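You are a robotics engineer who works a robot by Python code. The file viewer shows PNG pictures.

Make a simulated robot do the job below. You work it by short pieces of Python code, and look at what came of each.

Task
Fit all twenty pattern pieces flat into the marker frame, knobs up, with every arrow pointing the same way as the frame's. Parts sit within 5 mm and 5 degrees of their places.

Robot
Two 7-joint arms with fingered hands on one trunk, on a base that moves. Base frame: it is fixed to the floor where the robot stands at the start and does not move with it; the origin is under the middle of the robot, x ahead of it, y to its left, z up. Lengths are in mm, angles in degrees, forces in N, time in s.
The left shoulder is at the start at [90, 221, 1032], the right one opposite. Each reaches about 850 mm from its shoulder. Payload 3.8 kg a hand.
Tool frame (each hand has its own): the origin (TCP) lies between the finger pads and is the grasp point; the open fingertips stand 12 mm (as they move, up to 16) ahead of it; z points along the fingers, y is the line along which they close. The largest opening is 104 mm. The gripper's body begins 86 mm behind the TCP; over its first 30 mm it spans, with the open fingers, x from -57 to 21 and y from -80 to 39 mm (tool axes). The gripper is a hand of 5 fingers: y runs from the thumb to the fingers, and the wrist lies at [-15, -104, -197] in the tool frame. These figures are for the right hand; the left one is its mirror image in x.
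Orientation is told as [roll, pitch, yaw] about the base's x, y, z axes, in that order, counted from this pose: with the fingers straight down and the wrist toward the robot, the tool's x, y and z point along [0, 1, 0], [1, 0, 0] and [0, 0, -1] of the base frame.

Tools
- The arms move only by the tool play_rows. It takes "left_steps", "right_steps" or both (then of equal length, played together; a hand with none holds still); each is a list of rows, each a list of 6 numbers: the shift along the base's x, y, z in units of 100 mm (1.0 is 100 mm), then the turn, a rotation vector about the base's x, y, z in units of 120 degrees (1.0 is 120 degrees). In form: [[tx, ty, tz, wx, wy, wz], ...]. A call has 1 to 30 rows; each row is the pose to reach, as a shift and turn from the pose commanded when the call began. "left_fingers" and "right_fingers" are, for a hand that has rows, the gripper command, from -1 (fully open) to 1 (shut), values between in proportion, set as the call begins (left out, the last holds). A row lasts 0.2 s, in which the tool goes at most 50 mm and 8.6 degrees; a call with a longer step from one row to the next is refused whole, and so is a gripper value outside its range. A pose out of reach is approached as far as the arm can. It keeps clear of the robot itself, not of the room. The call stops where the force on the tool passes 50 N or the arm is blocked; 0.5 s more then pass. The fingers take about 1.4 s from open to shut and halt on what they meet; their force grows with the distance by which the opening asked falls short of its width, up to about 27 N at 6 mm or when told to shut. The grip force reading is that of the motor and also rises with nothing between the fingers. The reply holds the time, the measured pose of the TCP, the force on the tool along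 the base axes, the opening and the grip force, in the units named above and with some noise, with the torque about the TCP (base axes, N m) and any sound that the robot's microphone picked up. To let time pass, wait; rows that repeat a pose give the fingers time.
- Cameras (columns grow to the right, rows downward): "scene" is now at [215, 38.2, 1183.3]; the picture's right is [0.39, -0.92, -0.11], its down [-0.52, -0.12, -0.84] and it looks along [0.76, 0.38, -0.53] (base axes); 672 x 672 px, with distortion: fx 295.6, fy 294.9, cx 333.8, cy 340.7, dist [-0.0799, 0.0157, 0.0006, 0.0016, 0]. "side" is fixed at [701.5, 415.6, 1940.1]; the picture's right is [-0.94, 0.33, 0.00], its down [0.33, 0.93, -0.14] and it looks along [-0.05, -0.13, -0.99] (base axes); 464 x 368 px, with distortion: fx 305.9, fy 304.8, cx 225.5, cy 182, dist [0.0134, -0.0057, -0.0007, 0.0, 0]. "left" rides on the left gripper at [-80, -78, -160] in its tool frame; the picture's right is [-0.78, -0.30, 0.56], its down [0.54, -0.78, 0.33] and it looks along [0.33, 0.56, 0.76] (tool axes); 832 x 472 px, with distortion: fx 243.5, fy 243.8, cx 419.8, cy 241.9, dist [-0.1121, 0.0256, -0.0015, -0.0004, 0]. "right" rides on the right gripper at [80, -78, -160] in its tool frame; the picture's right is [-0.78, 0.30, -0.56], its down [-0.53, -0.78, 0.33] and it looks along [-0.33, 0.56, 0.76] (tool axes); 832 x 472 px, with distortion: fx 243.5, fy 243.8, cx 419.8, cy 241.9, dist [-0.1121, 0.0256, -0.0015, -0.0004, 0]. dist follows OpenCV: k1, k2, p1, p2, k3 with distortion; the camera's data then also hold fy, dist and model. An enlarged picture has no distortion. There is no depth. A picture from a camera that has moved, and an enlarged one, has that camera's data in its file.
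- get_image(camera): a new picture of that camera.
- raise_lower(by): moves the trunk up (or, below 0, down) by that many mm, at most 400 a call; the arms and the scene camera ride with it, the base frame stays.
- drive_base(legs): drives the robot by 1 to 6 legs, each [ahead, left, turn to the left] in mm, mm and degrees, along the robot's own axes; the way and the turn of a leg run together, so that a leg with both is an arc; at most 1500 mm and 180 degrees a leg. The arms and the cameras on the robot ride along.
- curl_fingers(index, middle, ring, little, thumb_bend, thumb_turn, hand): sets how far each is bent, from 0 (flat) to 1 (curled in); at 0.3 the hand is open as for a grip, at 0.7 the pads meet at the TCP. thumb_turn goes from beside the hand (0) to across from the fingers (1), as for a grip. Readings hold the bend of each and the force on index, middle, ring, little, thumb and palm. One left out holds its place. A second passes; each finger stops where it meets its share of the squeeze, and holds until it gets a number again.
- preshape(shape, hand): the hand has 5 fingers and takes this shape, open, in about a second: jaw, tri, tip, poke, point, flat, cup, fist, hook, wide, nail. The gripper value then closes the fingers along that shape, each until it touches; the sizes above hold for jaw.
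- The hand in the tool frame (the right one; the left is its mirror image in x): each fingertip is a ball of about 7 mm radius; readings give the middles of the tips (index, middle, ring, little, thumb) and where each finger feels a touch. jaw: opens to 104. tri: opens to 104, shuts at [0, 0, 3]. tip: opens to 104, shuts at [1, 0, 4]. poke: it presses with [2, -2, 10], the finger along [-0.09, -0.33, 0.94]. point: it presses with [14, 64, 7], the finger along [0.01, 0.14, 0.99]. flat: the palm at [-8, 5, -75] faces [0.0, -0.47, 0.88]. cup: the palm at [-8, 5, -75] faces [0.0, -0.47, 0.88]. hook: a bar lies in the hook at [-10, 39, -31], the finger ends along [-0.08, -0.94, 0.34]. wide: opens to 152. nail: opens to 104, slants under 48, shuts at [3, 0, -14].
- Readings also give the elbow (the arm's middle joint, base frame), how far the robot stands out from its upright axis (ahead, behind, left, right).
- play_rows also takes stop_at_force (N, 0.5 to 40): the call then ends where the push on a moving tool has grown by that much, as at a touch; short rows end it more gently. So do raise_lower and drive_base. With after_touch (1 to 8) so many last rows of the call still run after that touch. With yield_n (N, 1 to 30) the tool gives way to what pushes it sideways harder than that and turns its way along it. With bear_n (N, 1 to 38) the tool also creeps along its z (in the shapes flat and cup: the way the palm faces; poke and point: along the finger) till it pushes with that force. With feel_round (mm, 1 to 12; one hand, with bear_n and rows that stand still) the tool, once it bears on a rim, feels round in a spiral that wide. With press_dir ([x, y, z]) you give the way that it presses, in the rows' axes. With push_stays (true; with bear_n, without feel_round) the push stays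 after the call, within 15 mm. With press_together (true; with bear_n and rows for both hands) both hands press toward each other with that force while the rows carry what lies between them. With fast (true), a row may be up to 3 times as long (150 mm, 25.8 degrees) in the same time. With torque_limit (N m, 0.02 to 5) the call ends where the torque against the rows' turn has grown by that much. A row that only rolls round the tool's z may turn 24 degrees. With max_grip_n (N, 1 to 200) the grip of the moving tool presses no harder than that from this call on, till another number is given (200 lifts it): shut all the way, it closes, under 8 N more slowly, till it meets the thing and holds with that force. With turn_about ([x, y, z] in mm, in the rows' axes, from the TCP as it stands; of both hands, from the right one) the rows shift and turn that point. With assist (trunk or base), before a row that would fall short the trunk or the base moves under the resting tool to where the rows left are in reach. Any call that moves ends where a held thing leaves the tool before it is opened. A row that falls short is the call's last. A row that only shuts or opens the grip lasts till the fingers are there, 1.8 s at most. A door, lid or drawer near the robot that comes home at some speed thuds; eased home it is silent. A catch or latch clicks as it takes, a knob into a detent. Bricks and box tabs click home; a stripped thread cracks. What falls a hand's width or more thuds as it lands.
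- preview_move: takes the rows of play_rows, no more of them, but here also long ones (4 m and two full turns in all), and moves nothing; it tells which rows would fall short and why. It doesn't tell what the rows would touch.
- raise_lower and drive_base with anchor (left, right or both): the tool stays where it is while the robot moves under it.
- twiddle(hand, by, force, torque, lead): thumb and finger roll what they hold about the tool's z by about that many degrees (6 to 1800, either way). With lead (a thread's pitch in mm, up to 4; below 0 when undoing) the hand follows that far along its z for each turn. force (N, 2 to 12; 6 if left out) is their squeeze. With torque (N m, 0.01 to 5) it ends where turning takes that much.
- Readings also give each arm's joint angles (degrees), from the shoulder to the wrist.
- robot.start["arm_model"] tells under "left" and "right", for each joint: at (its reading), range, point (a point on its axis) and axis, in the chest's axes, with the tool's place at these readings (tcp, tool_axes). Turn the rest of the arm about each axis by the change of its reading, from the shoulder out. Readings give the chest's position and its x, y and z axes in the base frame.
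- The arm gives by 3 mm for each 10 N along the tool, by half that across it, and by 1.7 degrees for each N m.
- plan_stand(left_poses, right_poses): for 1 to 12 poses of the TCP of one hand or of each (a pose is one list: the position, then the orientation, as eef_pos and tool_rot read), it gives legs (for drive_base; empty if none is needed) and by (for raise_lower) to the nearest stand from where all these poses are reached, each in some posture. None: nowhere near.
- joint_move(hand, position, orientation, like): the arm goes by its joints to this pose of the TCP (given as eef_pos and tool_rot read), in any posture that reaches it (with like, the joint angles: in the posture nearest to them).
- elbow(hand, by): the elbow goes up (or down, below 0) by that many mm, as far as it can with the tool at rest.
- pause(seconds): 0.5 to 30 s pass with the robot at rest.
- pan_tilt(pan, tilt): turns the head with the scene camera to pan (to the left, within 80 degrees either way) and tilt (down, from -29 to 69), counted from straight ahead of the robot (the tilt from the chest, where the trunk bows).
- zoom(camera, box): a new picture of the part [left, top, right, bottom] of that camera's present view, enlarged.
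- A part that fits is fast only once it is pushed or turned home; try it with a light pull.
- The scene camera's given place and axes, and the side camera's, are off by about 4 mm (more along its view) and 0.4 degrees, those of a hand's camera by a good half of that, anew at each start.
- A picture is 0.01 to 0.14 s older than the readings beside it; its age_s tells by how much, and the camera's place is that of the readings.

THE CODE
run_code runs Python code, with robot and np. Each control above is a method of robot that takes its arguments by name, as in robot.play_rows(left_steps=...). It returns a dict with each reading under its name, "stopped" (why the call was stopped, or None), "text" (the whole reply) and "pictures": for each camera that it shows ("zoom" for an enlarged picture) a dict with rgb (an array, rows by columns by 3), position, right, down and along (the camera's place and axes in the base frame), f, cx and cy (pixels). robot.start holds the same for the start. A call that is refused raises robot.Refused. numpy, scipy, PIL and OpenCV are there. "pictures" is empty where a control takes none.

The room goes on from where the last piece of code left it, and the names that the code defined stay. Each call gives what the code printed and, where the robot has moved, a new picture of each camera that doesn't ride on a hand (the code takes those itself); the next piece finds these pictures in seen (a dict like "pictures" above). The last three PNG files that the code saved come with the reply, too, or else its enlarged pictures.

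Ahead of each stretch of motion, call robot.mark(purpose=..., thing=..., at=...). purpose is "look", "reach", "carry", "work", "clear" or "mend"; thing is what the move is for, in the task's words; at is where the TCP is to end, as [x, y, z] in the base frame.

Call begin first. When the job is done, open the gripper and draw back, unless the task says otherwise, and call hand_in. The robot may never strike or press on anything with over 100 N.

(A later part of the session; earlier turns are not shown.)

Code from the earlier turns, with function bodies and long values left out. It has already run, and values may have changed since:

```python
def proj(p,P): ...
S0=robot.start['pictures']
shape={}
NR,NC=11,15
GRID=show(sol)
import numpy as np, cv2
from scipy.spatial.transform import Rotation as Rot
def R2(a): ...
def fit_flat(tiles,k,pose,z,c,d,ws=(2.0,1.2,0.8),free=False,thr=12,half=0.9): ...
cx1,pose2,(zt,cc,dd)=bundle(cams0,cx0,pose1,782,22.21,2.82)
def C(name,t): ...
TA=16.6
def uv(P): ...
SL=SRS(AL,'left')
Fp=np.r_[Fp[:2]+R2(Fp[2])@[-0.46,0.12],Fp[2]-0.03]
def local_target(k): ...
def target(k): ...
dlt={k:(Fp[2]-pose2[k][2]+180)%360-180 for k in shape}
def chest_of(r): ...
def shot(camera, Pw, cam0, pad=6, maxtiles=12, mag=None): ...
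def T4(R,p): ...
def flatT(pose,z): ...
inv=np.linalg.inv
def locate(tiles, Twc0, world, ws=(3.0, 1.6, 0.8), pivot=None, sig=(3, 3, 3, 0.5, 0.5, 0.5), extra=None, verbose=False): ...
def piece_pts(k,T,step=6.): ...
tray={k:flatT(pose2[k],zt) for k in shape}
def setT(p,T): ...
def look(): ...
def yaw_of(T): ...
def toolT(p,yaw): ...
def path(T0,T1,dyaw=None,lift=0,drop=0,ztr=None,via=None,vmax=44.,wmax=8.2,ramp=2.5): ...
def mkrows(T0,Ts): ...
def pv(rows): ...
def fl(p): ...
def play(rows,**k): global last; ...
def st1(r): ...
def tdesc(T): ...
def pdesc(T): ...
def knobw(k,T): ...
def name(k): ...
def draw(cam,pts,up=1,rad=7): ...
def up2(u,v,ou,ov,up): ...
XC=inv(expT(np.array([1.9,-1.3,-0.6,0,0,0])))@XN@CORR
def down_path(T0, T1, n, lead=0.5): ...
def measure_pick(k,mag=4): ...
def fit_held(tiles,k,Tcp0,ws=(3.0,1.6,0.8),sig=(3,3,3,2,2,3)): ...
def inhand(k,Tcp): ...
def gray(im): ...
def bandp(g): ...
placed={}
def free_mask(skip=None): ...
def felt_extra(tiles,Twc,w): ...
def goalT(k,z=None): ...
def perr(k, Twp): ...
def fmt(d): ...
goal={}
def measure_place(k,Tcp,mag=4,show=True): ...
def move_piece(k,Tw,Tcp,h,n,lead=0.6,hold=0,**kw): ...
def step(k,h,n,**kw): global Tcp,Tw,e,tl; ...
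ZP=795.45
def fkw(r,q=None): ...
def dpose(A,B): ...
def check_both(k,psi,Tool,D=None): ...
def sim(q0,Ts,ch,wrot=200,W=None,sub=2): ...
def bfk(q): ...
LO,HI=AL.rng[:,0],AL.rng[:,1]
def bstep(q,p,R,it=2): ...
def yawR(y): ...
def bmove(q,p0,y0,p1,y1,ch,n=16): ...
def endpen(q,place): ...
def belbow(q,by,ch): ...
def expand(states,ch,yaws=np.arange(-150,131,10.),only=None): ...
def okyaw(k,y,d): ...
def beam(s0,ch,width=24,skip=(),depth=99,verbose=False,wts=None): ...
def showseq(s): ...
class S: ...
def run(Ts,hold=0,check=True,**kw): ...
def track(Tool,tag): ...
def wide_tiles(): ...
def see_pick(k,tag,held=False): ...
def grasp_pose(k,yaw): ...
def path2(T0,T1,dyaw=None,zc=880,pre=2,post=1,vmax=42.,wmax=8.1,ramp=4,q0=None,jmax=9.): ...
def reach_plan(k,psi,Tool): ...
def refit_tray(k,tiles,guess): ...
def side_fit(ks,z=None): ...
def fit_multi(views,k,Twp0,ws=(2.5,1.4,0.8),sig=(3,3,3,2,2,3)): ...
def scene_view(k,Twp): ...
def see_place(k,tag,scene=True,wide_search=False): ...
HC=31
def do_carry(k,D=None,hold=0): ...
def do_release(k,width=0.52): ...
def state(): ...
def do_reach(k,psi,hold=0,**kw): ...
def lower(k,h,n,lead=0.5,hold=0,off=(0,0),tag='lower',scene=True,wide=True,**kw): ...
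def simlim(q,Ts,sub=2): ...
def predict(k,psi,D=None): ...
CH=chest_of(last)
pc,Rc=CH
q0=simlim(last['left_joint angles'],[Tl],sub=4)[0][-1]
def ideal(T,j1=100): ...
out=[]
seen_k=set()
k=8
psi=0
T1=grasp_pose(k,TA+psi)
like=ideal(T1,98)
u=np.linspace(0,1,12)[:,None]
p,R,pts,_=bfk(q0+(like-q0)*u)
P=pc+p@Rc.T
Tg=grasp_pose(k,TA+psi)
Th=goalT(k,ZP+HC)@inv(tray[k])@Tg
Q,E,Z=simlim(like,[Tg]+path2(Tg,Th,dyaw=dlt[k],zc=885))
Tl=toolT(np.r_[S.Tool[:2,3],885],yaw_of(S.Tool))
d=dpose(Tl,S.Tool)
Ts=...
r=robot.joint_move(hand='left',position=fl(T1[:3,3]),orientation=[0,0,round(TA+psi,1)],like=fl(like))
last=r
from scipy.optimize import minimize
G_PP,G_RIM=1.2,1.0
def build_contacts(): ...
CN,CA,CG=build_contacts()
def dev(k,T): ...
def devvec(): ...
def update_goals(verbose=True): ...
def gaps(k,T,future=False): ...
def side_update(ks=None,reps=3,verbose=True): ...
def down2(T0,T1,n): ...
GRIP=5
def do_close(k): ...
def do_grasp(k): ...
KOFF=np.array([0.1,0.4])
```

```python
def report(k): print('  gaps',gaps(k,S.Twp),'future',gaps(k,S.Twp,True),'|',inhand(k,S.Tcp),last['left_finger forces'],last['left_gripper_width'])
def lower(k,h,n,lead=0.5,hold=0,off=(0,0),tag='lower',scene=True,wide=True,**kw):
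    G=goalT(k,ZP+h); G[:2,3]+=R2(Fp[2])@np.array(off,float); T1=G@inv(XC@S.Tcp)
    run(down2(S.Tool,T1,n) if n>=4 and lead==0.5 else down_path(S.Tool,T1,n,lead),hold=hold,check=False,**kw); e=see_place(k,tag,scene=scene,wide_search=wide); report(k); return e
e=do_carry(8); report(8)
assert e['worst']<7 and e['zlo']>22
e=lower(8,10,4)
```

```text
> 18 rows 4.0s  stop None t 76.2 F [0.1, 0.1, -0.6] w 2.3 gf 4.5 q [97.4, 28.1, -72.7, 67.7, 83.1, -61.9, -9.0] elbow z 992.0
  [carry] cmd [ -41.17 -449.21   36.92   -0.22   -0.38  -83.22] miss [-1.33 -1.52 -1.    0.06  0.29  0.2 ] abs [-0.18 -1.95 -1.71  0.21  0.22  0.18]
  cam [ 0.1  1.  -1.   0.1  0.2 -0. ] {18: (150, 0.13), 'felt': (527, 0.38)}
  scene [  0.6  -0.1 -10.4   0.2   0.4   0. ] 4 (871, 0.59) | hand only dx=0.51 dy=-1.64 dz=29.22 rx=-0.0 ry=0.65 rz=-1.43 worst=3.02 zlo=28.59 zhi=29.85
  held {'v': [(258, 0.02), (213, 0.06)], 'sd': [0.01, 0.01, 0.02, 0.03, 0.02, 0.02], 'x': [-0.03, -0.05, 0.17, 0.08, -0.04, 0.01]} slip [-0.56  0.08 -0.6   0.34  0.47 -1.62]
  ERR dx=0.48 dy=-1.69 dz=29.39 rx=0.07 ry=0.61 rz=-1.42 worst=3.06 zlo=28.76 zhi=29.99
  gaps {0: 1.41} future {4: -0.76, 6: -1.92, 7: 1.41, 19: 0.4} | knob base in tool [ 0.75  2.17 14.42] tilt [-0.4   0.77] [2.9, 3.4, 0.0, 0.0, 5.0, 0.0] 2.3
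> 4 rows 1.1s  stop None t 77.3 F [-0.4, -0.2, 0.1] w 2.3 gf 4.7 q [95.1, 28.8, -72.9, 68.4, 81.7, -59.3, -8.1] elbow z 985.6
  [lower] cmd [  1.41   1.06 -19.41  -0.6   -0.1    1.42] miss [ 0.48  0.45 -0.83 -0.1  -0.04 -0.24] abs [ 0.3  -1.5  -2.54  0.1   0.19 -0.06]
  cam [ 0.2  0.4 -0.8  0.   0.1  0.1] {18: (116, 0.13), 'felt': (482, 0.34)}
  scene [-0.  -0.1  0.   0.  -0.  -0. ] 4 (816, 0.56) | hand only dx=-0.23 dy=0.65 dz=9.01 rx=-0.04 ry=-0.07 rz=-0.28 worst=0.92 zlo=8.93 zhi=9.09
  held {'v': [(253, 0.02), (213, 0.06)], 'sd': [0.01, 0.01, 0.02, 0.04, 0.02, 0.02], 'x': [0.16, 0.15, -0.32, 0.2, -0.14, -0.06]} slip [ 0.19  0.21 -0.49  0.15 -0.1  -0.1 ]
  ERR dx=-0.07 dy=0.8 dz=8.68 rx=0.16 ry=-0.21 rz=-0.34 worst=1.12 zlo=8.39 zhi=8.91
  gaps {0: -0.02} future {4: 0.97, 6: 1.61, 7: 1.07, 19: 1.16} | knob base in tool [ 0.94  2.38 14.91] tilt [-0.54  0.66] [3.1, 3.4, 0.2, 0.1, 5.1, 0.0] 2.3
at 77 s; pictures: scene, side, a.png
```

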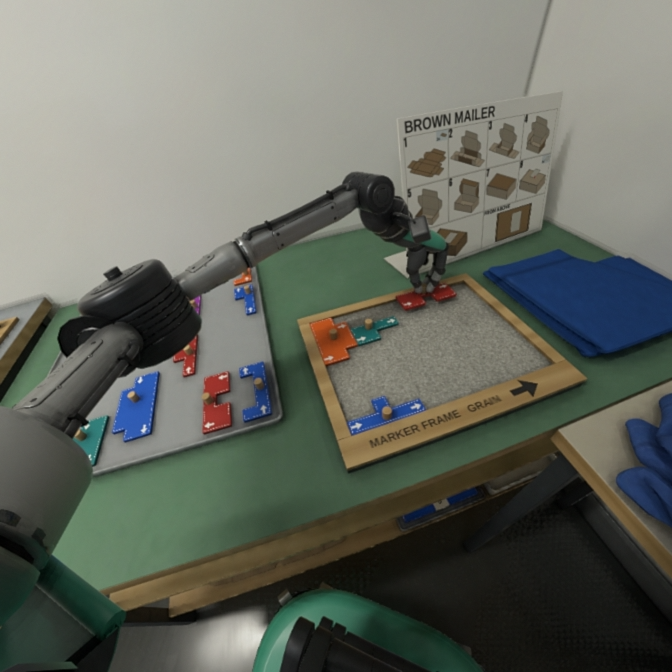

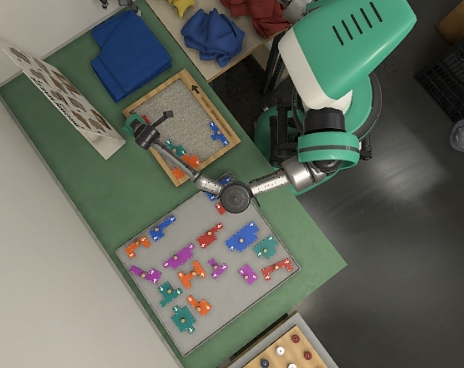

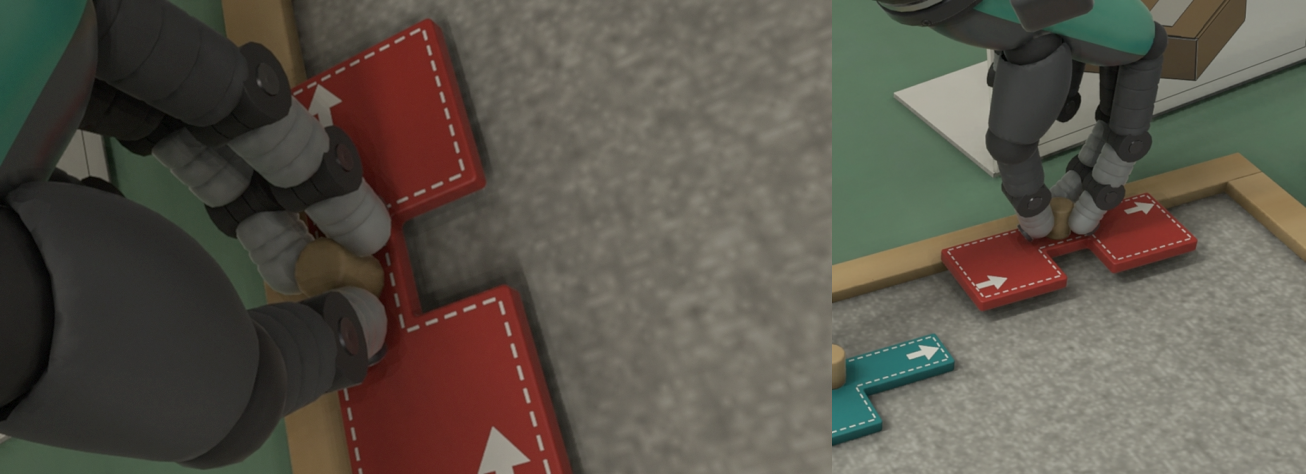

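```python
def insert(k,h=0.4,off=(0,0),force=4,tag='insert'):
    G=goalT(k,ZP+h); G[:2,3]+=R2(Fp[2])@np.array(off,float); T1=G@inv(XC@S.Tcp); d=dpose(T1,S.Tool)
    Ts=[T4(T1[:3,:3],S.Tool[:3,3]+d[:3]*[1,1,u]) for u in (0.05,0.25,0.55,0.85,1.0)]
    run(Ts,check=False,stop_at_force=force); e=see_place(k,tag,wide_search=True); report(k); return e
e=insert(8)
```

```text
> 5 rows 1.3s  stop None t 78.6 F [-0.7, -0.2, 0.0] w 2.3 gf 4.6 q [94.4, 29.1, -73.2, 69.1, 80.8, -58.5, -7.1] elbow z 981.3
  [insert] cmd [-0.7  -0.35 -8.27  0.15  0.21  0.33] miss [-0.82  0.42  1.02 -0.15 -0.23  0.15] abs [-0.52 -1.08 -1.52 -0.05 -0.04  0.09]
  cam [-0.8  1.1 -0.6  0.   0.   0. ] {18: (110, 0.13), 'felt': (463, 0.33)}
  scene [-0.  -0.1 -0.1 -0.   0.  -0. ] 4 (797, 0.45) | hand only dx=-0.74 dy=-0.76 dz=1.76 rx=-0.04 ry=-0.06 rz=0.2 worst=0.95 zlo=1.7 zhi=1.84
  held {'v': [(257, 0.02), (223, 0.05)], 'sd': [0.01, 0.01, 0.02, 0.03, 0.02, 0.02], 'x': [-0.05, -0.04, 0.14, 0.04, 0.0, 0.03]} slip [-0.2  -0.19  0.47 -0.18  0.15  0.08]
  ERR dx=-0.79 dy=-0.8 dz=1.9 rx=-0.0 ry=-0.06 rz=0.23 worst=1.02 zlo=1.85 zhi=1.96
  gaps {0: 1.68} future {4: 0.13, 6: 0.37, 7: 0.35, 19: 1.81} | knob base in tool [ 0.77  2.16 14.44] tilt [-0.38  0.83] [2.9, 3.5, 0.0, 0.0, 5.1, 0.0] 2.3
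at 79 s; pictures: scene, side, a.png
```

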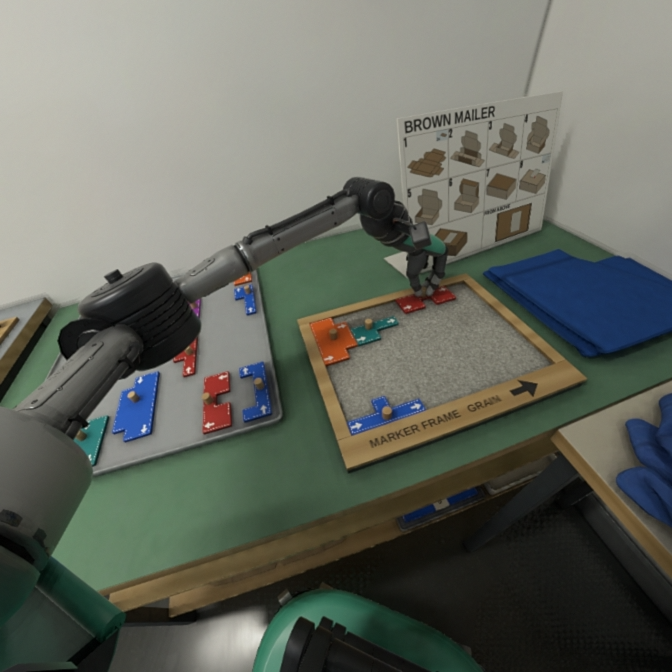

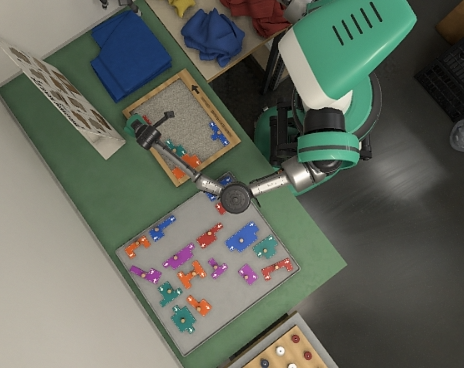

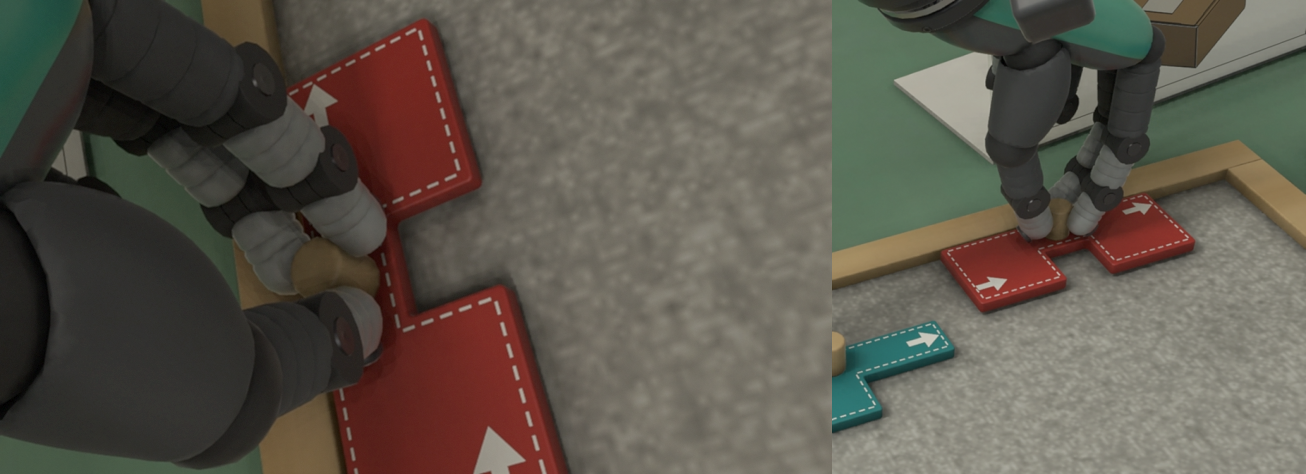

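```python
def Jof(r):
    F,pts,axs=fkw(r); return np.vstack([np.cross(axs,F[:3,3]-pts).T*np.pi/180,axs.T])
grp=0; G_=[]
for i,t in enumerate(S.trk):
    if t['tag'] in ('carry','joint') or (t['tag']=='reach' and np.abs(t['d'][:3]).max()>60): grp+=1
    t['g']=grp
for t in S.trk:
    J=Jof(t['r']); dq=np.array(t['r']['left_joint angles'])-t['qa']
    m=np.mean([x['err'] for x in S.trk if x['g']==t['g']],0); W=np.array([1,1,1,3,3,3.])
    print(t['g'],'%-7s'%t['tag'],'dq',dq.round(1),'res',(t['err']-m).round(2),'eq',(np.linalg.pinv(J*W[:,None])@((t['err']-m)*W)).round(2),t['r']['chest position'][2])
```

```text
1 reach   dq [ 31.9 -47.3 -12.1  13.7 -43.2 -13.1  37.2] res [-0.42 -0.12 -0.24 -0.01 -0.07  0.03] eq [-0.05 -0.2   0.11  0.18 -0.21 -0.02  0.09] 1042.4
1 reach   dq [-0.4 11.5 -6.7 -2.7  7.4  9.7  0.5] res [ 0.39  0.83 -0.69  0.17  0.01 -0.04] eq [-0.07  0.13 -0.07 -0.14  0.04  0.01 -0.16] 1042.4
1 down    dq [-1.3 -0.4 -1.7  0.2  0.1  3.  -1.2] res [ 0.03 -0.72  0.92 -0.16  0.06  0.01] eq [ 0.03  0.09  0.03 -0.03  0.25  0.02  0.01] 1042.4
2 carry   dq [-20.3  40.3  22.6  16.1  30.4   8.  -23.4] res [-1.22  0.68 -0.    0.27  0.04 -0.26] eq [ 0.09  0.11 -0.    0.08  0.01 -0.26  0.04] 1042.5
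2 lower   dq [-3.3 -0.4 -0.4 -0.7 -0.4  2.  -2.5] res [ 0.11 -0.17  0.12  0.12 -0.07  0.14] eq [ 0.14  0.12 -0.08  0.03 -0.09  0.09  0.28] 1042.5
2 lower   dq [-0.3 -0.1  0.   0.2 -0.2  0.  -0.4] res [-0.52  0.46  0.09 -0.05 -0.15  0.05] eq [ 0.21 -0.14 -0.15  0.3  -0.21  0.19  0.16] 1042.5
2 lower   dq [-2.6 -0.1  2.4 -2.1  1.8 -3.2 -5.6] res [-0.22 -0.02  0.04 -0.08 -0.12  0.23] eq [ 0.17 -0.12 -0.13  0.26 -0.18  0.32  0.26] 1042.5
2 insert  dq [-1.2  0.2 -0.5 -0.1 -0.7  1.  -0.6] res [ 0.78  0.01  0.03 -0.03  0.1   0.17] eq [-0.07 -0.04  0.02 -0.15  0.1  -0.03 -0.02] 1042.6
2 nudge   dq [ 0.9 -0.3 -0.7  1.1 -0.6  1.4  2.2] res [ 0.41 -0.39 -0.34 -0.1   0.11 -0.21] eq [-0.31  0.05  0.19 -0.27  0.21 -0.18 -0.42] 1042.5
2 release dq [ 0.   0.   0.   0.   0.   0.  -0.1] res [ 0.65 -0.57  0.06 -0.13  0.09 -0.11] eq [-0.25  0.03  0.19 -0.26  0.22 -0.14 -0.34] 1042.5
3 reach   dq [ 14.7 -58.6  -4.2  -3.7 -26.  -52.8 -20.3] res [-0.13 -0.09  0.01 -0.01  0.05  0.  ] eq [-0.    0.02 -0.02 -0.01  0.04 -0.    0.03] 1042.1
3 down    dq [-1.  -1.  -3.4 -0.4 -2.8  2.7 -2.9] res [ 0.13  0.09 -0.01  0.01 -0.05 -0.  ] eq [ 0.   -0.02  0.02  0.01 -0.04  0.   -0.03] 1042.1
4 carry   dq [-12.1  66.   -0.2  -4.4 -33.4  59.9 138. ] res [ 0.4   0.07  0.   -0.05  0.07  0.14] eq [-0.03  0.01  0.01 -0.09  0.08 -0.01  0.05] 1043.0
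4 lower   dq [ -1.8  -1.7  -1.8   4.  -14.7   1.5  15.3] res [-0.22  0.1  -0.33 -0.07  0.05 -0.08] eq [-0.03 -0.09 -0.03  0.03  0.01  0.13 -0.09] 1043.0
4 lower   dq [-0.9  3.3  2.6 -0.5  0.1 -8.3  6.8] res [-0.28 -0.34  0.12  0.24 -0.2   0.02] eq [ 0.03  0.23  0.02  0.08 -0.21 -0.28  0.26] 1042.7
4 lower   dq [-0.4  0.4 -0.1 -1.3  2.3  0.6 -2.8] res [ 0.5  -0.14  0.36  0.07  0.09  0.01] eq [-0.    0.1   0.05 -0.21  0.36 -0.02 -0.29] 1042.7
4 insert  dq [-4.5 -1.1  3.3 -0.8 -2.1 -1.9 -1.2] res [-0.05 -0.01  0.16 -0.08  0.01 -0.05] eq [ 0.01 -0.08  0.    0.04 -0.    0.08 -0.05] 1046.1
4 release dq [ 0.   0.  -0.1  0.1 -0.2  0.   0.2] res [-0.34  0.32 -0.31 -0.11 -0.02 -0.04] eq [-0.01 -0.16 -0.05  0.16 -0.2   0.1   0.1 ] 1046.1
5 joint   dq [ 135.6  -54.5 -118.5  -16.6   -6.3  -26.5  -16.8] res [-0.14  0.2  -0.6  -0.01 -0.03 -0.  ] eq [-0.07  0.08 -0.04  0.07 -0.02  0.12  0.06] 1044.8
5 down    dq [-6.9  0.2 -2.9  0.3 -3.6  8.2  5.2] res [ 0.14 -0.2   0.6   0.01  0.03  0.  ] eq [ 0.07 -0.05  0.04 -0.04  0.04 -0.12 -0.07] 1044.8
6 carry   dq [ 10.8 -53.5   0.4 -28.   27.    4.2 -67.6] res [-0.05 -0.44  0.22  0.12  0.1   0.11] eq [ 0.11 -0.18 -0.05 -0.2  -0.03 -0.16  0.14] 1041.8
6 lower   dq [-2.3  0.7 -0.2  0.7 -1.4  2.6  0.9] res [ 0.43  0.01 -0.62  0.01  0.06 -0.13] eq [-0.04 -0.12  0.04 -0.3   0.18 -0.02 -0.37] 1041.8
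6 insert  dq [-0.7  0.3 -0.3  0.7 -0.9  0.8  1. ] res [-0.39  0.43  0.4  -0.14 -0.16  0.02] eq [-0.06  0.29  0.01  0.49 -0.15  0.18  0.22] 1041.8
at 79 s; pictures: none, as the robot has not moved
```

```python
def base_pose():
    es=[];ws=[]
    for t in S.trk[::-1]:
        es.append(t['err']); ws.append(0.8**len(ws)*(0.5 if t['tag']=='carry' else 1))
        if t['tag'] in ('carry','joint','reach') or t.get('reset') or t['r']['stopped']: break
    m=np.average(es,0,ws); return T4(Rot.from_rotvec(np.radians(m[3:])).as_matrix()@S.cmd[:3,:3],S.cmd[:3,3]+m[:3])
def fine(k,h,us,lat=None,off=(0,0),tag='fine',**kw):
    G=goalT(k,ZP+h); G[:2,3]+=R2(Fp[2])@np.array(off,float); T1=G@inv(XC@S.Tcp)
    B0=base_pose(); S.Tool=B0; d=dpose(T1,B0); lat=lat or [1]*len(us)
    Ts=[T4(Rot.from_rotvec(np.radians(d[3:])*b).as_matrix()@B0[:3,:3],B0[:3,3]+d[:3]*[b,b,u]) for u,b in zip(us,lat)]
    run(Ts,check=False,**kw); e=see_place(k,tag,wide_search=True); report(k); return e
e=fine(8,0.4,[0.5,1,1],tag='seat')
```

```text
> 3 rows 0.7s  stop None t 79.3 F [0.4, 0.0, -0.6] w 2.3 gf 4.6 q [94.2, 28.9, -73.0, 68.6, 81.2, -58.5, -8.1] elbow z 983.9
  [seat] cmd [ 0.65 -0.24 -1.09 -0.04 -0.11 -0.19] miss [-0.35  0.56 -0.35 -0.05 -0.02 -0.25] abs [-0.51 -0.81 -2.28 -0.01  0.06 -0.21]
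  cam [-0.7  0.2 -1.   0.   0.1  0.1] {18: (111, 0.13), 'felt': (461, 0.35)}
  scene [-0.   0.   0.1 -0.  -0.  -0. ] 4 (794, 0.44) | hand only dx=-0.59 dy=-0.13 dz=-0.02 rx=-0.11 ry=0.06 rz=-0.12 worst=0.66 zlo=-0.1 zhi=0.1
  held {'v': [(253, 0.01), (225, 0.04)], 'sd': [0.01, 0.01, 0.02, 0.03, 0.02, 0.02], 'x': [0.0, 0.02, 0.0, 0.07, -0.04, 0.01]} slip [ 0.03  0.07 -0.08 -0.04  0.08  0.14]
  ERR dx=-0.59 dy=-0.11 dz=-0.02 rx=-0.03 ry=0.02 rz=-0.11 worst=0.65 zlo=-0.05 zhi=0.02
  gaps {0: 1.11} future {4: 0.58, 6: 0.91, 7: 0.59, 19: 1.72} | knob base in tool [ 0.84  2.2  14.52] tilt [-0.35  0.92] [3.0, 3.5, 0.0, 0.0, 5.0, 0.1] 2.3
at 79 s; pictures: scene, side, a.png
```

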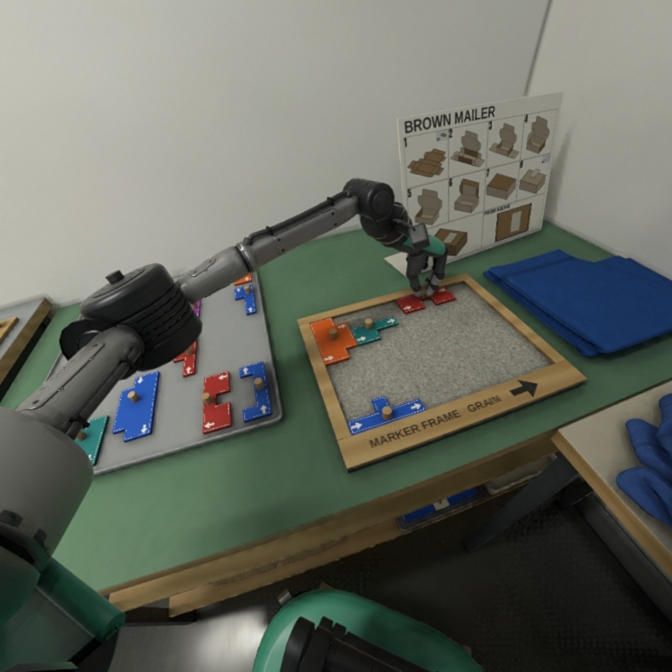

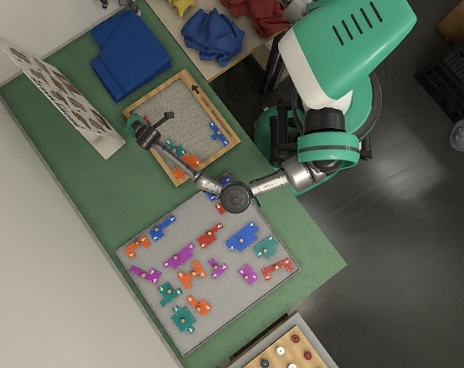

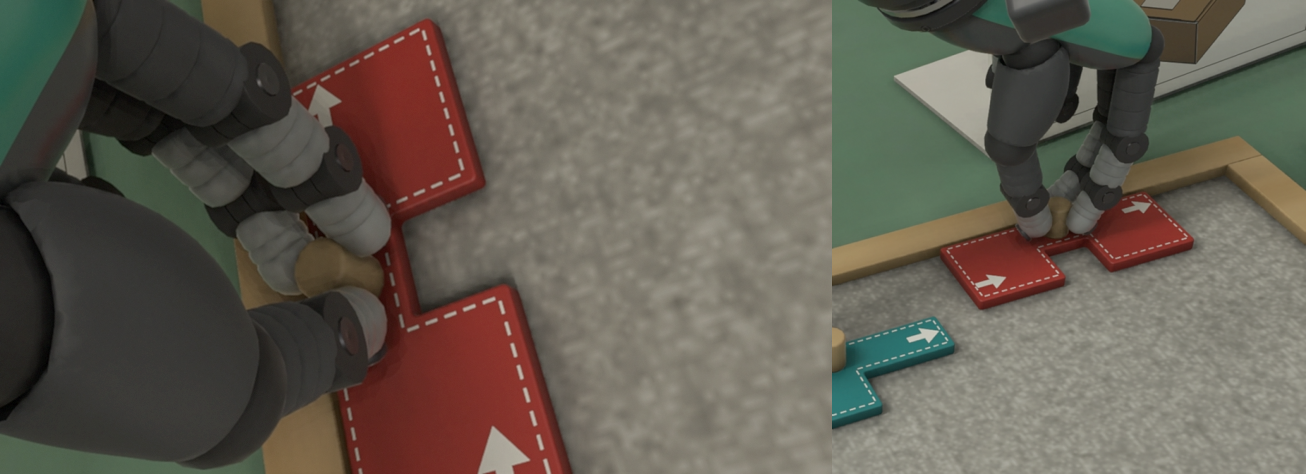

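```python
e=do_release(8,0.54); update_goals()
CH=chest_of(last)
def replan(width=24):
    B=beam(state(),CH,width=width); showseq(B[0]); return B
B=replan()
```

```text
> 1 rows 2.0s  stop None t 81.3 F [0.2, -0.1, 0.0] w 20.2 gf 0.1 q [94.2, 28.9, -73.0, 68.6, 81.2, -58.5, -8.1] elbow z 983.9
  [release] cmd [0. 0. 0. 0. 0. 0.] miss [-0.08 -0.03 -0.24  0.01  0.02  0.  ] abs [-0.59 -0.84 -2.52  0.01  0.08 -0.21]
  cam [-0.8  0.2 -1.   0.   0.1  0.1] {18: (107, 0.13), 'felt': (460, 0.34)}
  scene [ 0.  -0.  -0.1  0.   0.  -0. ] 4 (796, 0.45) | hand only dx=-0.64 dy=-0.21 dz=-0.02 rx=-0.09 ry=0.06 rz=-0.1 worst=0.7 zlo=-0.1 zhi=0.1
  held {'v': [(249, 0.01), (216, 0.04)], 'sd': [0.01, 0.01, 0.02, 0.04, 0.02, 0.02], 'x': [0.01, 0.02, -0.0, 0.06, -0.04, 0.0]} slip [-0.05  0.02  0.24  0.01 -0.02  0.01]
  ERR dx=-0.63 dy=-0.19 dz=-0.02 rx=-0.04 ry=0.02 rz=-0.1 worst=0.69 zlo=-0.05 zhi=0.02
  goals: least gap 0.74 at (5, 13, (-1, 0)) {4: [-0.5, -0.2, -0.0], 5: [0.4, -0.1, 0.2], 7: [-0.3, -0.0, -0.1], 12: [0.3, 0.1, 0.0], 19: [-0.2, -0.1, 0.1]}
total 87.9
19 psi   80 D -179 c  27.9 pen  23.2 [ 145.   72. -137.  131.   87. -112.  172.] [106.   4. -94.  34. 115. -56. -39.] [1081. 1023.]
 4 psi  -40 D  -89 c   1.6 pen   0.0 [ 110.   54. -104.   46.  109.  -47.  -15.] [106.  28. -93.  60. 125. -70. -67.] [1035. 1025.]
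 1 psi    0 D -181 c   2.7 pen   0.0 [ 112.   75. -106.   39.   99.  -47.    1.] [ 113.   37. -103.   87.  133.  -86.  -99.] [1031. 1053.]
 3 psi  -10 D   62 c  12.4 pen   9.1 [ 115.   55. -119.   38.  104.  -44.   11.] [ 134.   28. -122.  116.   98. -100.  169.] [1044. 1142.]
20 psi   50 D  -89 c   2.3 pen   0.9 [ 142.   56. -133.  132.   81. -102.  156.] [ 126.    5. -114.   94.   69.  -66.   95.] [1119. 1119.]
 9 psi   10 D  -89 c   1.6 pen   0.0 [ 132.   60. -130.   86.   66.  -63.   82.] [ 129.   50. -121.  110.   87.  -38.   21.] [1085. 1097.]
 7 psi  -40 D   91 c   2.6 pen   0.1 [ 136.   86. -126.   82.   99.  -47.  -11.] [ 121.   19. -117.   74.   85. -101.  138.] [1037. 1089.]
 2 psi   50 D -179 c   2.9 pen   0.0 [ 124.   60. -128.   52.   73.  -70.   85.] [107.   8. -97.  48. 127. -64. -61.] [1061. 1031.]
11 psi -120 D   86 c   3.6 pen   0.0 [ 113.   86. -103.   59.  129.  -97. -109.] [ 115.   37. -103.  107.   57.  -72.   82.] [1030. 1059.]
 5 psi   40 D -192 c   2.8 pen   0.0 [ 120.   88. -109.   73.   57.  -69.   70.] [ 114.   40. -103.   98.  129.  -63.  -68.] [1030. 1056.]
15 psi -140 D   89 c   3.2 pen   0.0 [ 123.  106. -107.   98.  121. -101. -107.] [ 118.   33. -107.  111.   59.  -63.   75.] [1007. 1076.]
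12 psi  -40 D  -89 c   2.1 pen   0.0 [ 128.  113. -111.  121.   78.  -56.    7.] [ 115.   37. -104.  103.  116.  -48.  -37.] [ 987. 1061.]
14 psi -110 D   -6 c   2.9 pen   0.0 [ 126.  108. -106.   72.  120. -100. -104.] [ 113.   19. -103.   76.  117.  -47.  -30.] [1003. 1056.]
16 psi -150 D  103 c  12.5 pen   8.3 [ 105.  119.  -94.   92.  115. -112. -136.] [ 95.  58. -82. 126.  51. -74.  63.] [1031.  997.]
 6 psi  -80 D    1 c   3.0 pen   0.0 [ 93.  83. -80.  56. 127. -75. -76.] [102.  23. -87.  77.  77. -54.  14.] [1021. 1009.]
17 psi -140 D   91 c   3.9 pen   0.0 [  97.  119.  -90.  102.  125. -100. -120.] [ 96.  33. -81.  98.  51. -72.  56.] [1051.  987.]
at 81 s; pictures: scene, side, a.png
```

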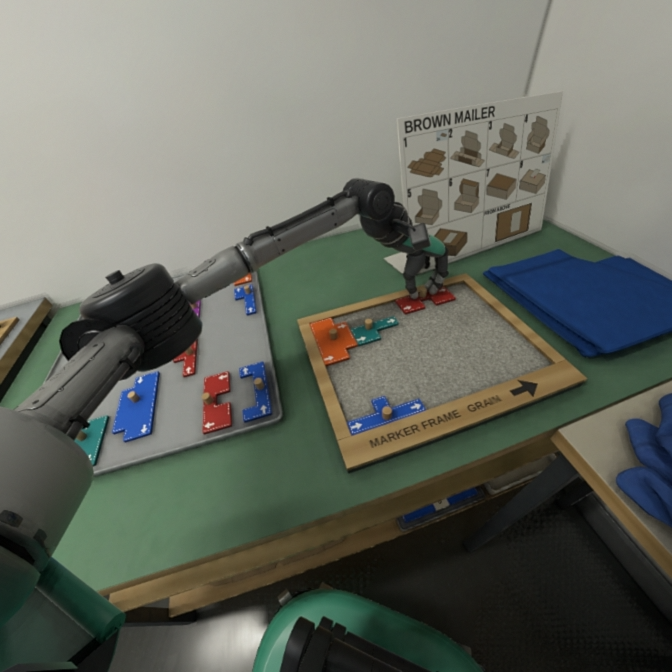

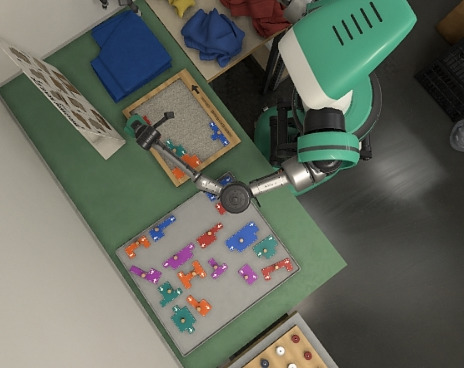

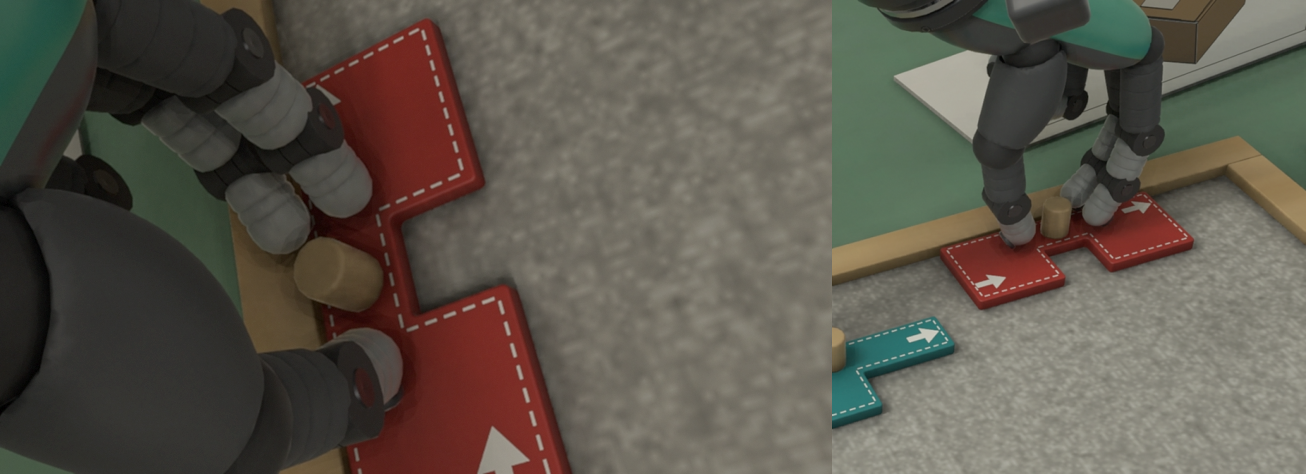

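```python
print(dlt[19],dlt[3])
for psi in (60,65,70,75,80): predict(19,psi,-179.2)
for psi in (-185,-190,-200,-210): predict(19,psi,180.8)
for psi in (-25,-20,-15,-10): predict(3,psi)
```

```text
-179.20956685473 62.46860161796309
19 60 rows 26 38 pick [ 154.   76. -146.  139.   75. -110.  155.] place [106.   8. -95.  33. 126. -62. -60.] minmargin [ 7. 20.  1.  5. 37.  0. 17.] err 39.3 elbow 983 1016 1016
19 65 rows 27 35 pick [ 153.   74. -145.  137.   78. -110.  159.] place [105.   2. -93.  29. 124. -64. -58.] minmargin [ 8. 22.  2.  7. 40.  0. 13.] err 12.9 elbow 983 1018 1018
19 70 rows 27 36 pick [ 152.   72. -144.  135.   82. -110.  164.] place [104.  -7. -92.  11. 123. -66. -61.] minmargin [ 9. 16.  3.  9. 41.  0.  8.] err 2.0 elbow 983 1019 1019
19 75 rows 28 35 pick [ 152.   71. -144.  133.   85. -109.  168.] place [105.   0. -94.  26. 120. -60. -49.] minmargin [10. 23.  3. 10. 44.  0.  4.] err 0.1 elbow 983 1021 1021
19 80 rows 29 34 pick [ 151.   69. -144.  131.   89. -109.  172.] place [106.   4. -95.  35. 116. -56. -39.] minmargin [10. 27.  3. 12. 47.  0.  0.] err 0.1 elbow 983 1025 1025
19 -185 rows 20 33 pick [  76.   83.  -62.  109.  118. -107. -118.] place [101.  -9. -82.  37.  43. -84.  81.] minmargin [64. 14. 65. 35. 38.  2. 54.] err 0.0 elbow 983 999 1006
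19 -190 rows 20 32 pick [  77.   82.  -63.  109.  116. -110. -121.] place [102.  -6. -85.  42.  47. -82.  79.] minmargin [63. 17. 62. 35. 38.  0. 51.] err 0.1 elbow 983 1006 1010
19 -200 rows 21 32 pick [ 106.   80.  -94.  110.  116. -110. -129.] place [ 116.   -3. -116.   50.   78.  -66.   79.] minmargin [42. 20. 31. 34. 32.  0. 43.] err 0.3 elbow 983 1029 1067
19 -210 rows 23 32 pick [ 125.   77. -115.  111.  115. -110. -137.] place [ 131.  -11. -147.   55.  113.  -44.   69.] minmargin [23. 12.  0. 33. 26.  0. 35.] err 0.2 elbow 983 1048 1124
3 -25 rows 21 26 pick [ 96.  51. -66.  26.  83. -55. -18.] place [ 119.   36. -107.  122.   81. -112.  158.] minmargin [44. 52. 40. 20. 79.  0. 14.] err 0.0 elbow 983 1007 1078
3 -20 rows 21 25 pick [ 95.  54. -67.  31.  80. -54.  -8.] place [ 121.   35. -108.  120.   84. -111.  162.] minmargin [43. 52. 39. 22. 76.  0. 10.] err 0.0 elbow 983 1005 1084
3 -15 rows 20 25 pick [ 95.  55. -69.  35.  76. -54.   2.] place [ 122.   34. -109.  118.   88. -111.  166.] minmargin [41. 52. 38. 24. 72.  0.  6.] err 0.0 elbow 983 1004 1089
3 -10 rows 20 24 pick [ 95.  56. -71.  38.  72. -54.  11.] place [ 123.   33. -110.  116.   91. -110.  170.] minmargin [39. 52. 37. 26. 69.  0.  2.] err 0.1 elbow 983 1004 1093
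at 81 s; pictures: none, as the robot has not moved
```

```python
def check_both(k,psi,D=None):
    T1,Ts=reach_plan(k,psi,S.Tool); Tg=grasp_pose(k,TA+psi); D=dlt[k] if D is None else D
    Th=goalT(k,ZP+HC)@inv(tray[k])@Tg; Tp=goalT(k)@inv(tray[k])@Tg; T2=path2(Tg,Th,dyaw=D,zc=885)
    a=int(np.ceil((len(Ts)+len(T2))/26)); seq=Ts[a-1::a]+[Tg]+T2[a-1::a]+[Tp]
    return pv(mkrows(S.Tool,seq))
k=19; psi=-186; DD=180.8
ok,t=check_both(k,psi,DD); print(t); assert ok
do_reach(k,psi,left_fingers=0.5)
side_update([8],reps=2); update_goals()
do_grasp(k)
```

```text
every row is in reach
> 20 rows 4.4s  stop None t 85.7 F [0.9, -0.9, -0.4] w 22.1 gf 0.1 q [76.6, 82.5, -58.2, 109.1, 120.0, -111.8, -115.4] elbow z 1013.9
  [reach] cmd [-212.54  378.08   21.16    0.68   -0.86 -104.14] miss [-0.16  2.1   0.8   0.    0.09  0.1 ] abs [-0.75  1.26 -1.73  0.08  0.06 -0.11]
  knob in tool [ 2.21  0.57 42.8 ] [ 1.2  1.3 -0.5  0.   0.1  0. ] (282, 0.02)
  side 8 [-0.68 -0.36 -0.08] change [ 0.02 -0.08  0.02] n 484 mad 0.04
  goals: least gap 0.74 at (5, 13, (-1, 0)) {4: [-0.5, -0.2, -0.0], 5: [0.4, -0.1, 0.2], 6: [-0.1, -0.2, 0.1], 7: [-0.3, -0.0, -0.1], 12: [0.3, 0.1, 0.0], 19: [-0.2, -0.1, 0.1]}
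> 3 rows 1.0s  stop None t 86.7 F [0.2, 0.6, 0.6] w 22.1 gf 0.0 q [73.6, 82.1, -59.8, 108.8, 117.3, -108.3, -117.6] elbow z 1009.0
  [down] cmd [  0.16  -2.1  -29.5   -0.    -0.09   0.  ] miss [-0.06  1.01 -0.21  0.08  0.08  0.07] abs [-0.81  2.27 -1.94  0.16  0.14 -0.04]
  knob in tool [ 1.13  0.52 13.09] [ 0.2  1.3 -1.1  0.   0.1  0.1] (201, 0.01)
> 1 rows 1.6s  stop None t 88.3 F [0.1, -0.3, -0.1] w 7.4 gf 4.8 q [73.6, 82.1, -59.8, 108.8, 117.3, -108.3, -117.6] elbow z 1009.0
   [1.8, 2.8, 0.0, 0.1, 4.3, 0.1]
  held {'n': 181, 'mad': 0.01, 'sd': [0.06, 0.04, 0.21, 0.08, 0.15, 0.04], 'x': [0.11, 2.03, -0.3, -0.38, -0.02, 3.07]} knob base in tool [ 1.18  2.48 13.39] tilt [-0.03  0.44]
at 88 s; pictures: scene, side, a.png
```

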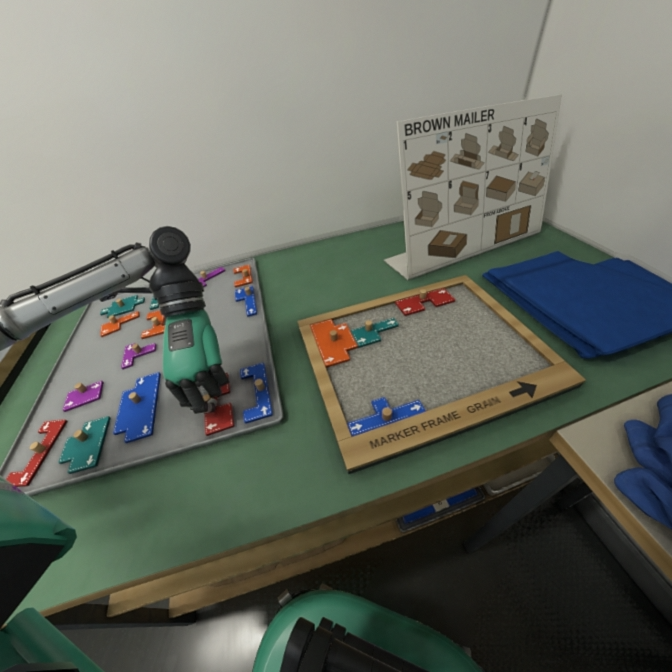

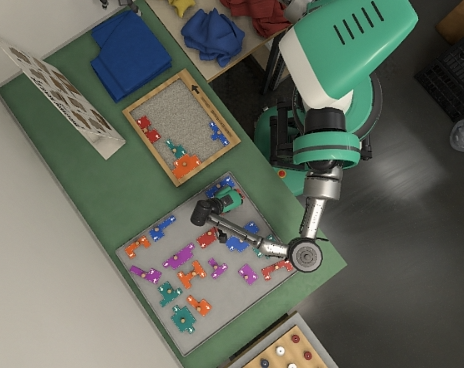

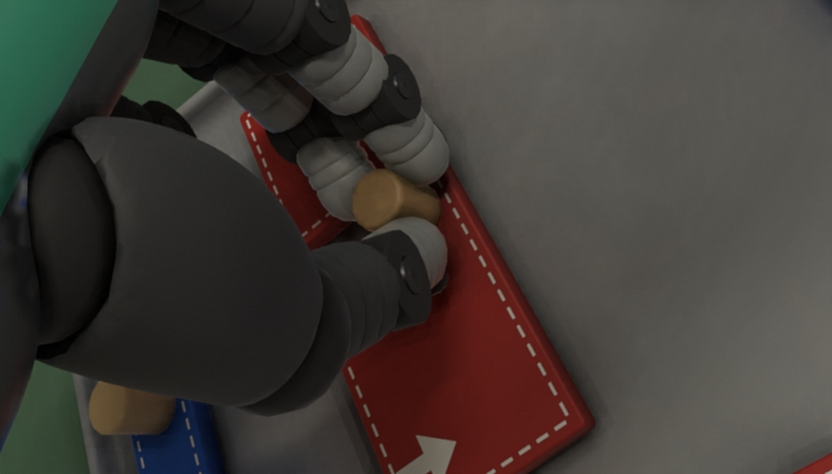

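```python
KOFF=np.array([0.3,1.6])
def do_carry(k,D=None,hold=0):
    Ttp=XC@S.Tcp; T1=goalT(k,ZP+HC)@inv(Ttp)
    Ts=path2(S.Tool,T1,dyaw=dlt[k] if D is None else D,zc=885,q0=last['left_joint angles'])
    robot.mark(purpose='carry',thing=name(k),at=fl((goalT(k)@inv(Ttp))[:3,3]))
    if len(Ts)+hold>30:
        ok,t=pv(mkrows(S.Tool,Ts[1::2]+Ts[-1:])); assert ok,t
        p1=S.Tool.copy(); Tl=[T4(p1[:3,:3],p1[:3,3]+[0,0,h]) for h in (7,22,40,52)]
        run(Tl,check=False); S.Tool=Tl[-1]
        Ts=path2(S.Tool,T1,dyaw=dlt[k] if D is None else D,zc=885,pre=0,q0=last['left_joint angles'])
        if len(Ts)>30: Ts=path2(S.Tool,T1,dyaw=dlt[k] if D is None else D,zc=885,pre=0,ramp=3.3,wmax=8.4,vmax=45,jmax=11,q0=last['left_joint angles'])
    run(Ts,hold=hold); tray.pop(k,None); e=see_place(k,'carry',wide_search=True); report(k); return e
def descend(k,h=9.8):
    return fine(k,h,[0.22,0.58,0.87,1.0],lat=[0.45,0.85,1,1],tag='lower')
e=do_carry(k,DD)
assert e['worst']<7 and e['zlo']>22
e=descend(k)
```

```text
> 4 rows 1.3s  stop None t 89.6 F [0.2, -0.2, -0.6] w 7.4 gf 4.8 q [77.6, 81.7, -55.3, 108.8, 122.0, -114.8, -112.8] elbow z 1016.6
> 30 rows 6.3s  stop None t 95.9 F [-0.8, -0.4, 0.4] w 4.4 gf 5.1 q [104.5, -8.2, -82.9, 39.3, 46.5, -84.6, 77.2] elbow z 1023.2
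  [carry] cmd [ 195.16 -480.25  -14.11   -0.56   -0.19  177.81] miss [-0.43 -5.66  0.37  0.44 -0.01 -0.08] abs [-1.24 -3.39 -1.57  0.28 -0.14 -0.12]
  cam [-1.1 -2.9 -0.2  0.  -0.1  0. ] {18: (31, 0.1), 8: (130, 0.08), 'felt': (191, 0.32)}
  scene [ 0.   0.   1.6 -0.  -0.1  0. ] 5 (763, 0.59) | hand only dx=5.33 dy=-1.72 dz=30.55 rx=2.01 ry=-1.72 rz=-0.78 worst=6.04 zlo=27.62 zhi=32.83
  held {'v': [(187, 0.03), (214, 0.1)], 'sd': [0.01, 0.02, 0.02, 0.02, 0.04, 0.01], 'x': [0.06, -0.14, 0.09, -0.09, -0.06, 0.04]} slip [ 0.18  0.14 -0.75  1.78 -2.22 -0.62]
  ERR dx=5.39 dy=-1.86 dz=30.64 rx=1.92 ry=-1.78 rz=-0.74 worst=6.06 zlo=27.75 zhi=32.83
  gaps {8: 7.24, 0: -4.83} future {2: -0.84, 6: -0.5} | knob base in tool [ 1.02  2.64 14.13] tilt [ 1.92 -1.62] [2.3, 2.9, 0.0, 0.1, 3.8, 0.0] 4.4
> 4 rows 1.1s  stop None t 97.0 F [-0.6, -0.7, -0.4] w 4.4 gf 4.9 q [103.1, -10.6, -82.5, 33.3, 47.0, -83.3, 74.6] elbow z 1019.1
  [lower] cmd [  0.84   5.38 -20.78   1.17   2.34   0.71] miss [ 0.66 -0.59  0.58 -0.15 -0.   -0.07] abs [-0.57 -3.98 -0.98  0.12 -0.14 -0.2 ]
  cam [-0.9 -3.  -1.9  0.   0.  -0. ] {8: (170, 0.11), 'felt': (168, 0.3)}
  scene [-0.1 -0.1  0.1 -0.  -0.  -0. ] 4 (723, 0.57) | hand only dx=0.74 dy=0.61 dz=10.25 rx=0.05 ry=-0.1 rz=-0.11 worst=0.85 zlo=10.14 zhi=10.33
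  held {'v': [(194, 0.02), (222, 0.08)], 'sd': [0.01, 0.01, 0.01, 0.02, 0.03, 0.01], 'x': [0.11, -0.1, 0.26, -0.06, -0.16, 0.04]} slip [ 0.05  0.06  0.13  0.04 -0.11 -0.  ]
  ERR dx=0.85 dy=0.52 dz=10.51 rx=-0.0 ry=-0.26 rz=-0.07 worst=0.92 zlo=10.36 zhi=10.57
  gaps {8: 2.49, 0: 0.32} future {2: 1.67, 6: 0.63} | knob base in tool [ 0.98  2.71 14.  ] tilt [ 2.03 -1.67] [2.4, 2.9, 0.0, 0.0, 3.8, 0.0] 4.4
at 97 s; pictures: scene, side, a.png
```

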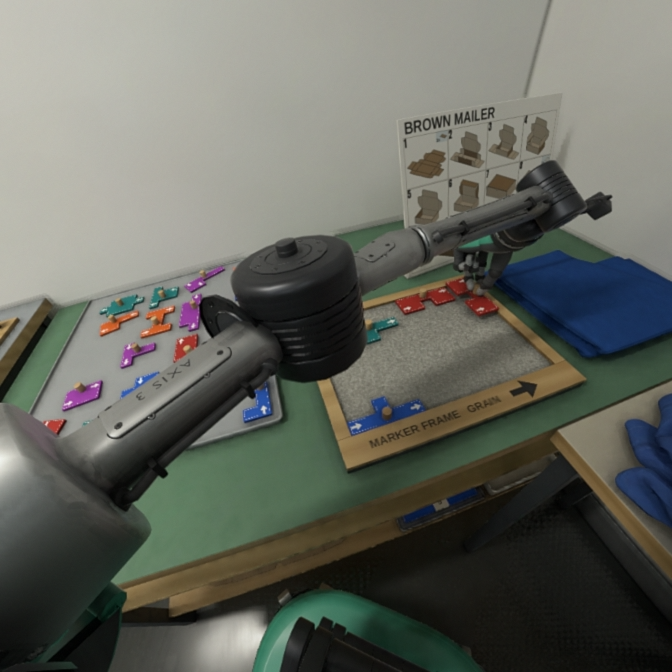

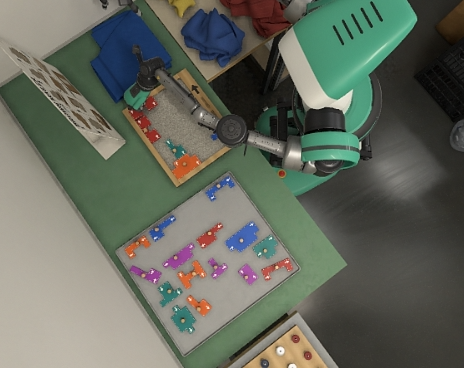

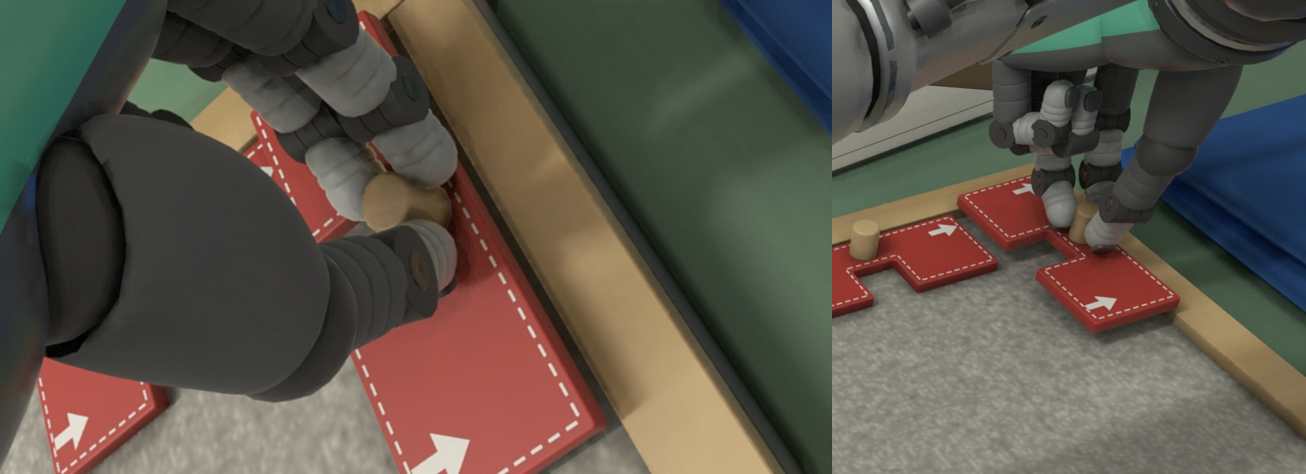

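```python
def put(k,h=0.5,off=(0,0),force=4):
    return fine(k,h,[0.12,0.32,0.6,0.86,1.0],lat=[1]*5,off=off,tag='insert',stop_at_force=force)
e=put(k)
```

```text
> 5 rows 1.5s  stop None t 98.5 F [-0.1, 0.8, 0.7] w 4.4 gf 5.4 q [102.2, -10.2, -85.1, 33.8, 48.6, -82.0, 75.9] elbow z 1018.9
  [insert] cmd [-0.53  0.43 -9.85  0.21  0.07  0.05] miss [-0.66  0.39 -0.68 -0.26 -0.09 -0.08] abs [-1.42 -3.43 -1.83 -0.09 -0.23 -0.26]
  cam [-0.8 -2.5 -1.5  0.  -0.   0.1] {8: (88, 0.1), 'felt': (154, 0.26)}
  scene [-0.2  0.2  6.3 -0.1 -0.2  0. ] 4 (708, 0.58) | hand only dx=-0.72 dy=-0.52 dz=-0.19 rx=0.05 ry=0.09 rz=-0.04 worst=0.76 zlo=-0.26 zhi=-0.1
  held {'v': [(184, 0.02), (224, 0.06)], 'sd': [0.01, 0.01, 0.01, 0.01, 0.03, 0.01], 'x': [0.11, -0.08, 0.24, -0.03, -0.13, 0.02]} slip [-0.12 -0.08  0.24 -0.    0.23  0.06]
  ERR dx=-0.61 dy=-0.6 dz=0.05 rx=0.02 ry=-0.04 rz=-0.02 worst=0.63 zlo=0.01 zhi=0.07
  gaps {8: 0.97, 0: 1.67} future {2: 0.55, 6: 0.56} | knob base in tool [ 1.1   2.6  13.77] tilt [ 1.8  -1.64] [2.5, 2.9, 0.0, 0.0, 4.0, 0.1] 4.4
at 99 s; pictures: scene, side, a.png
```

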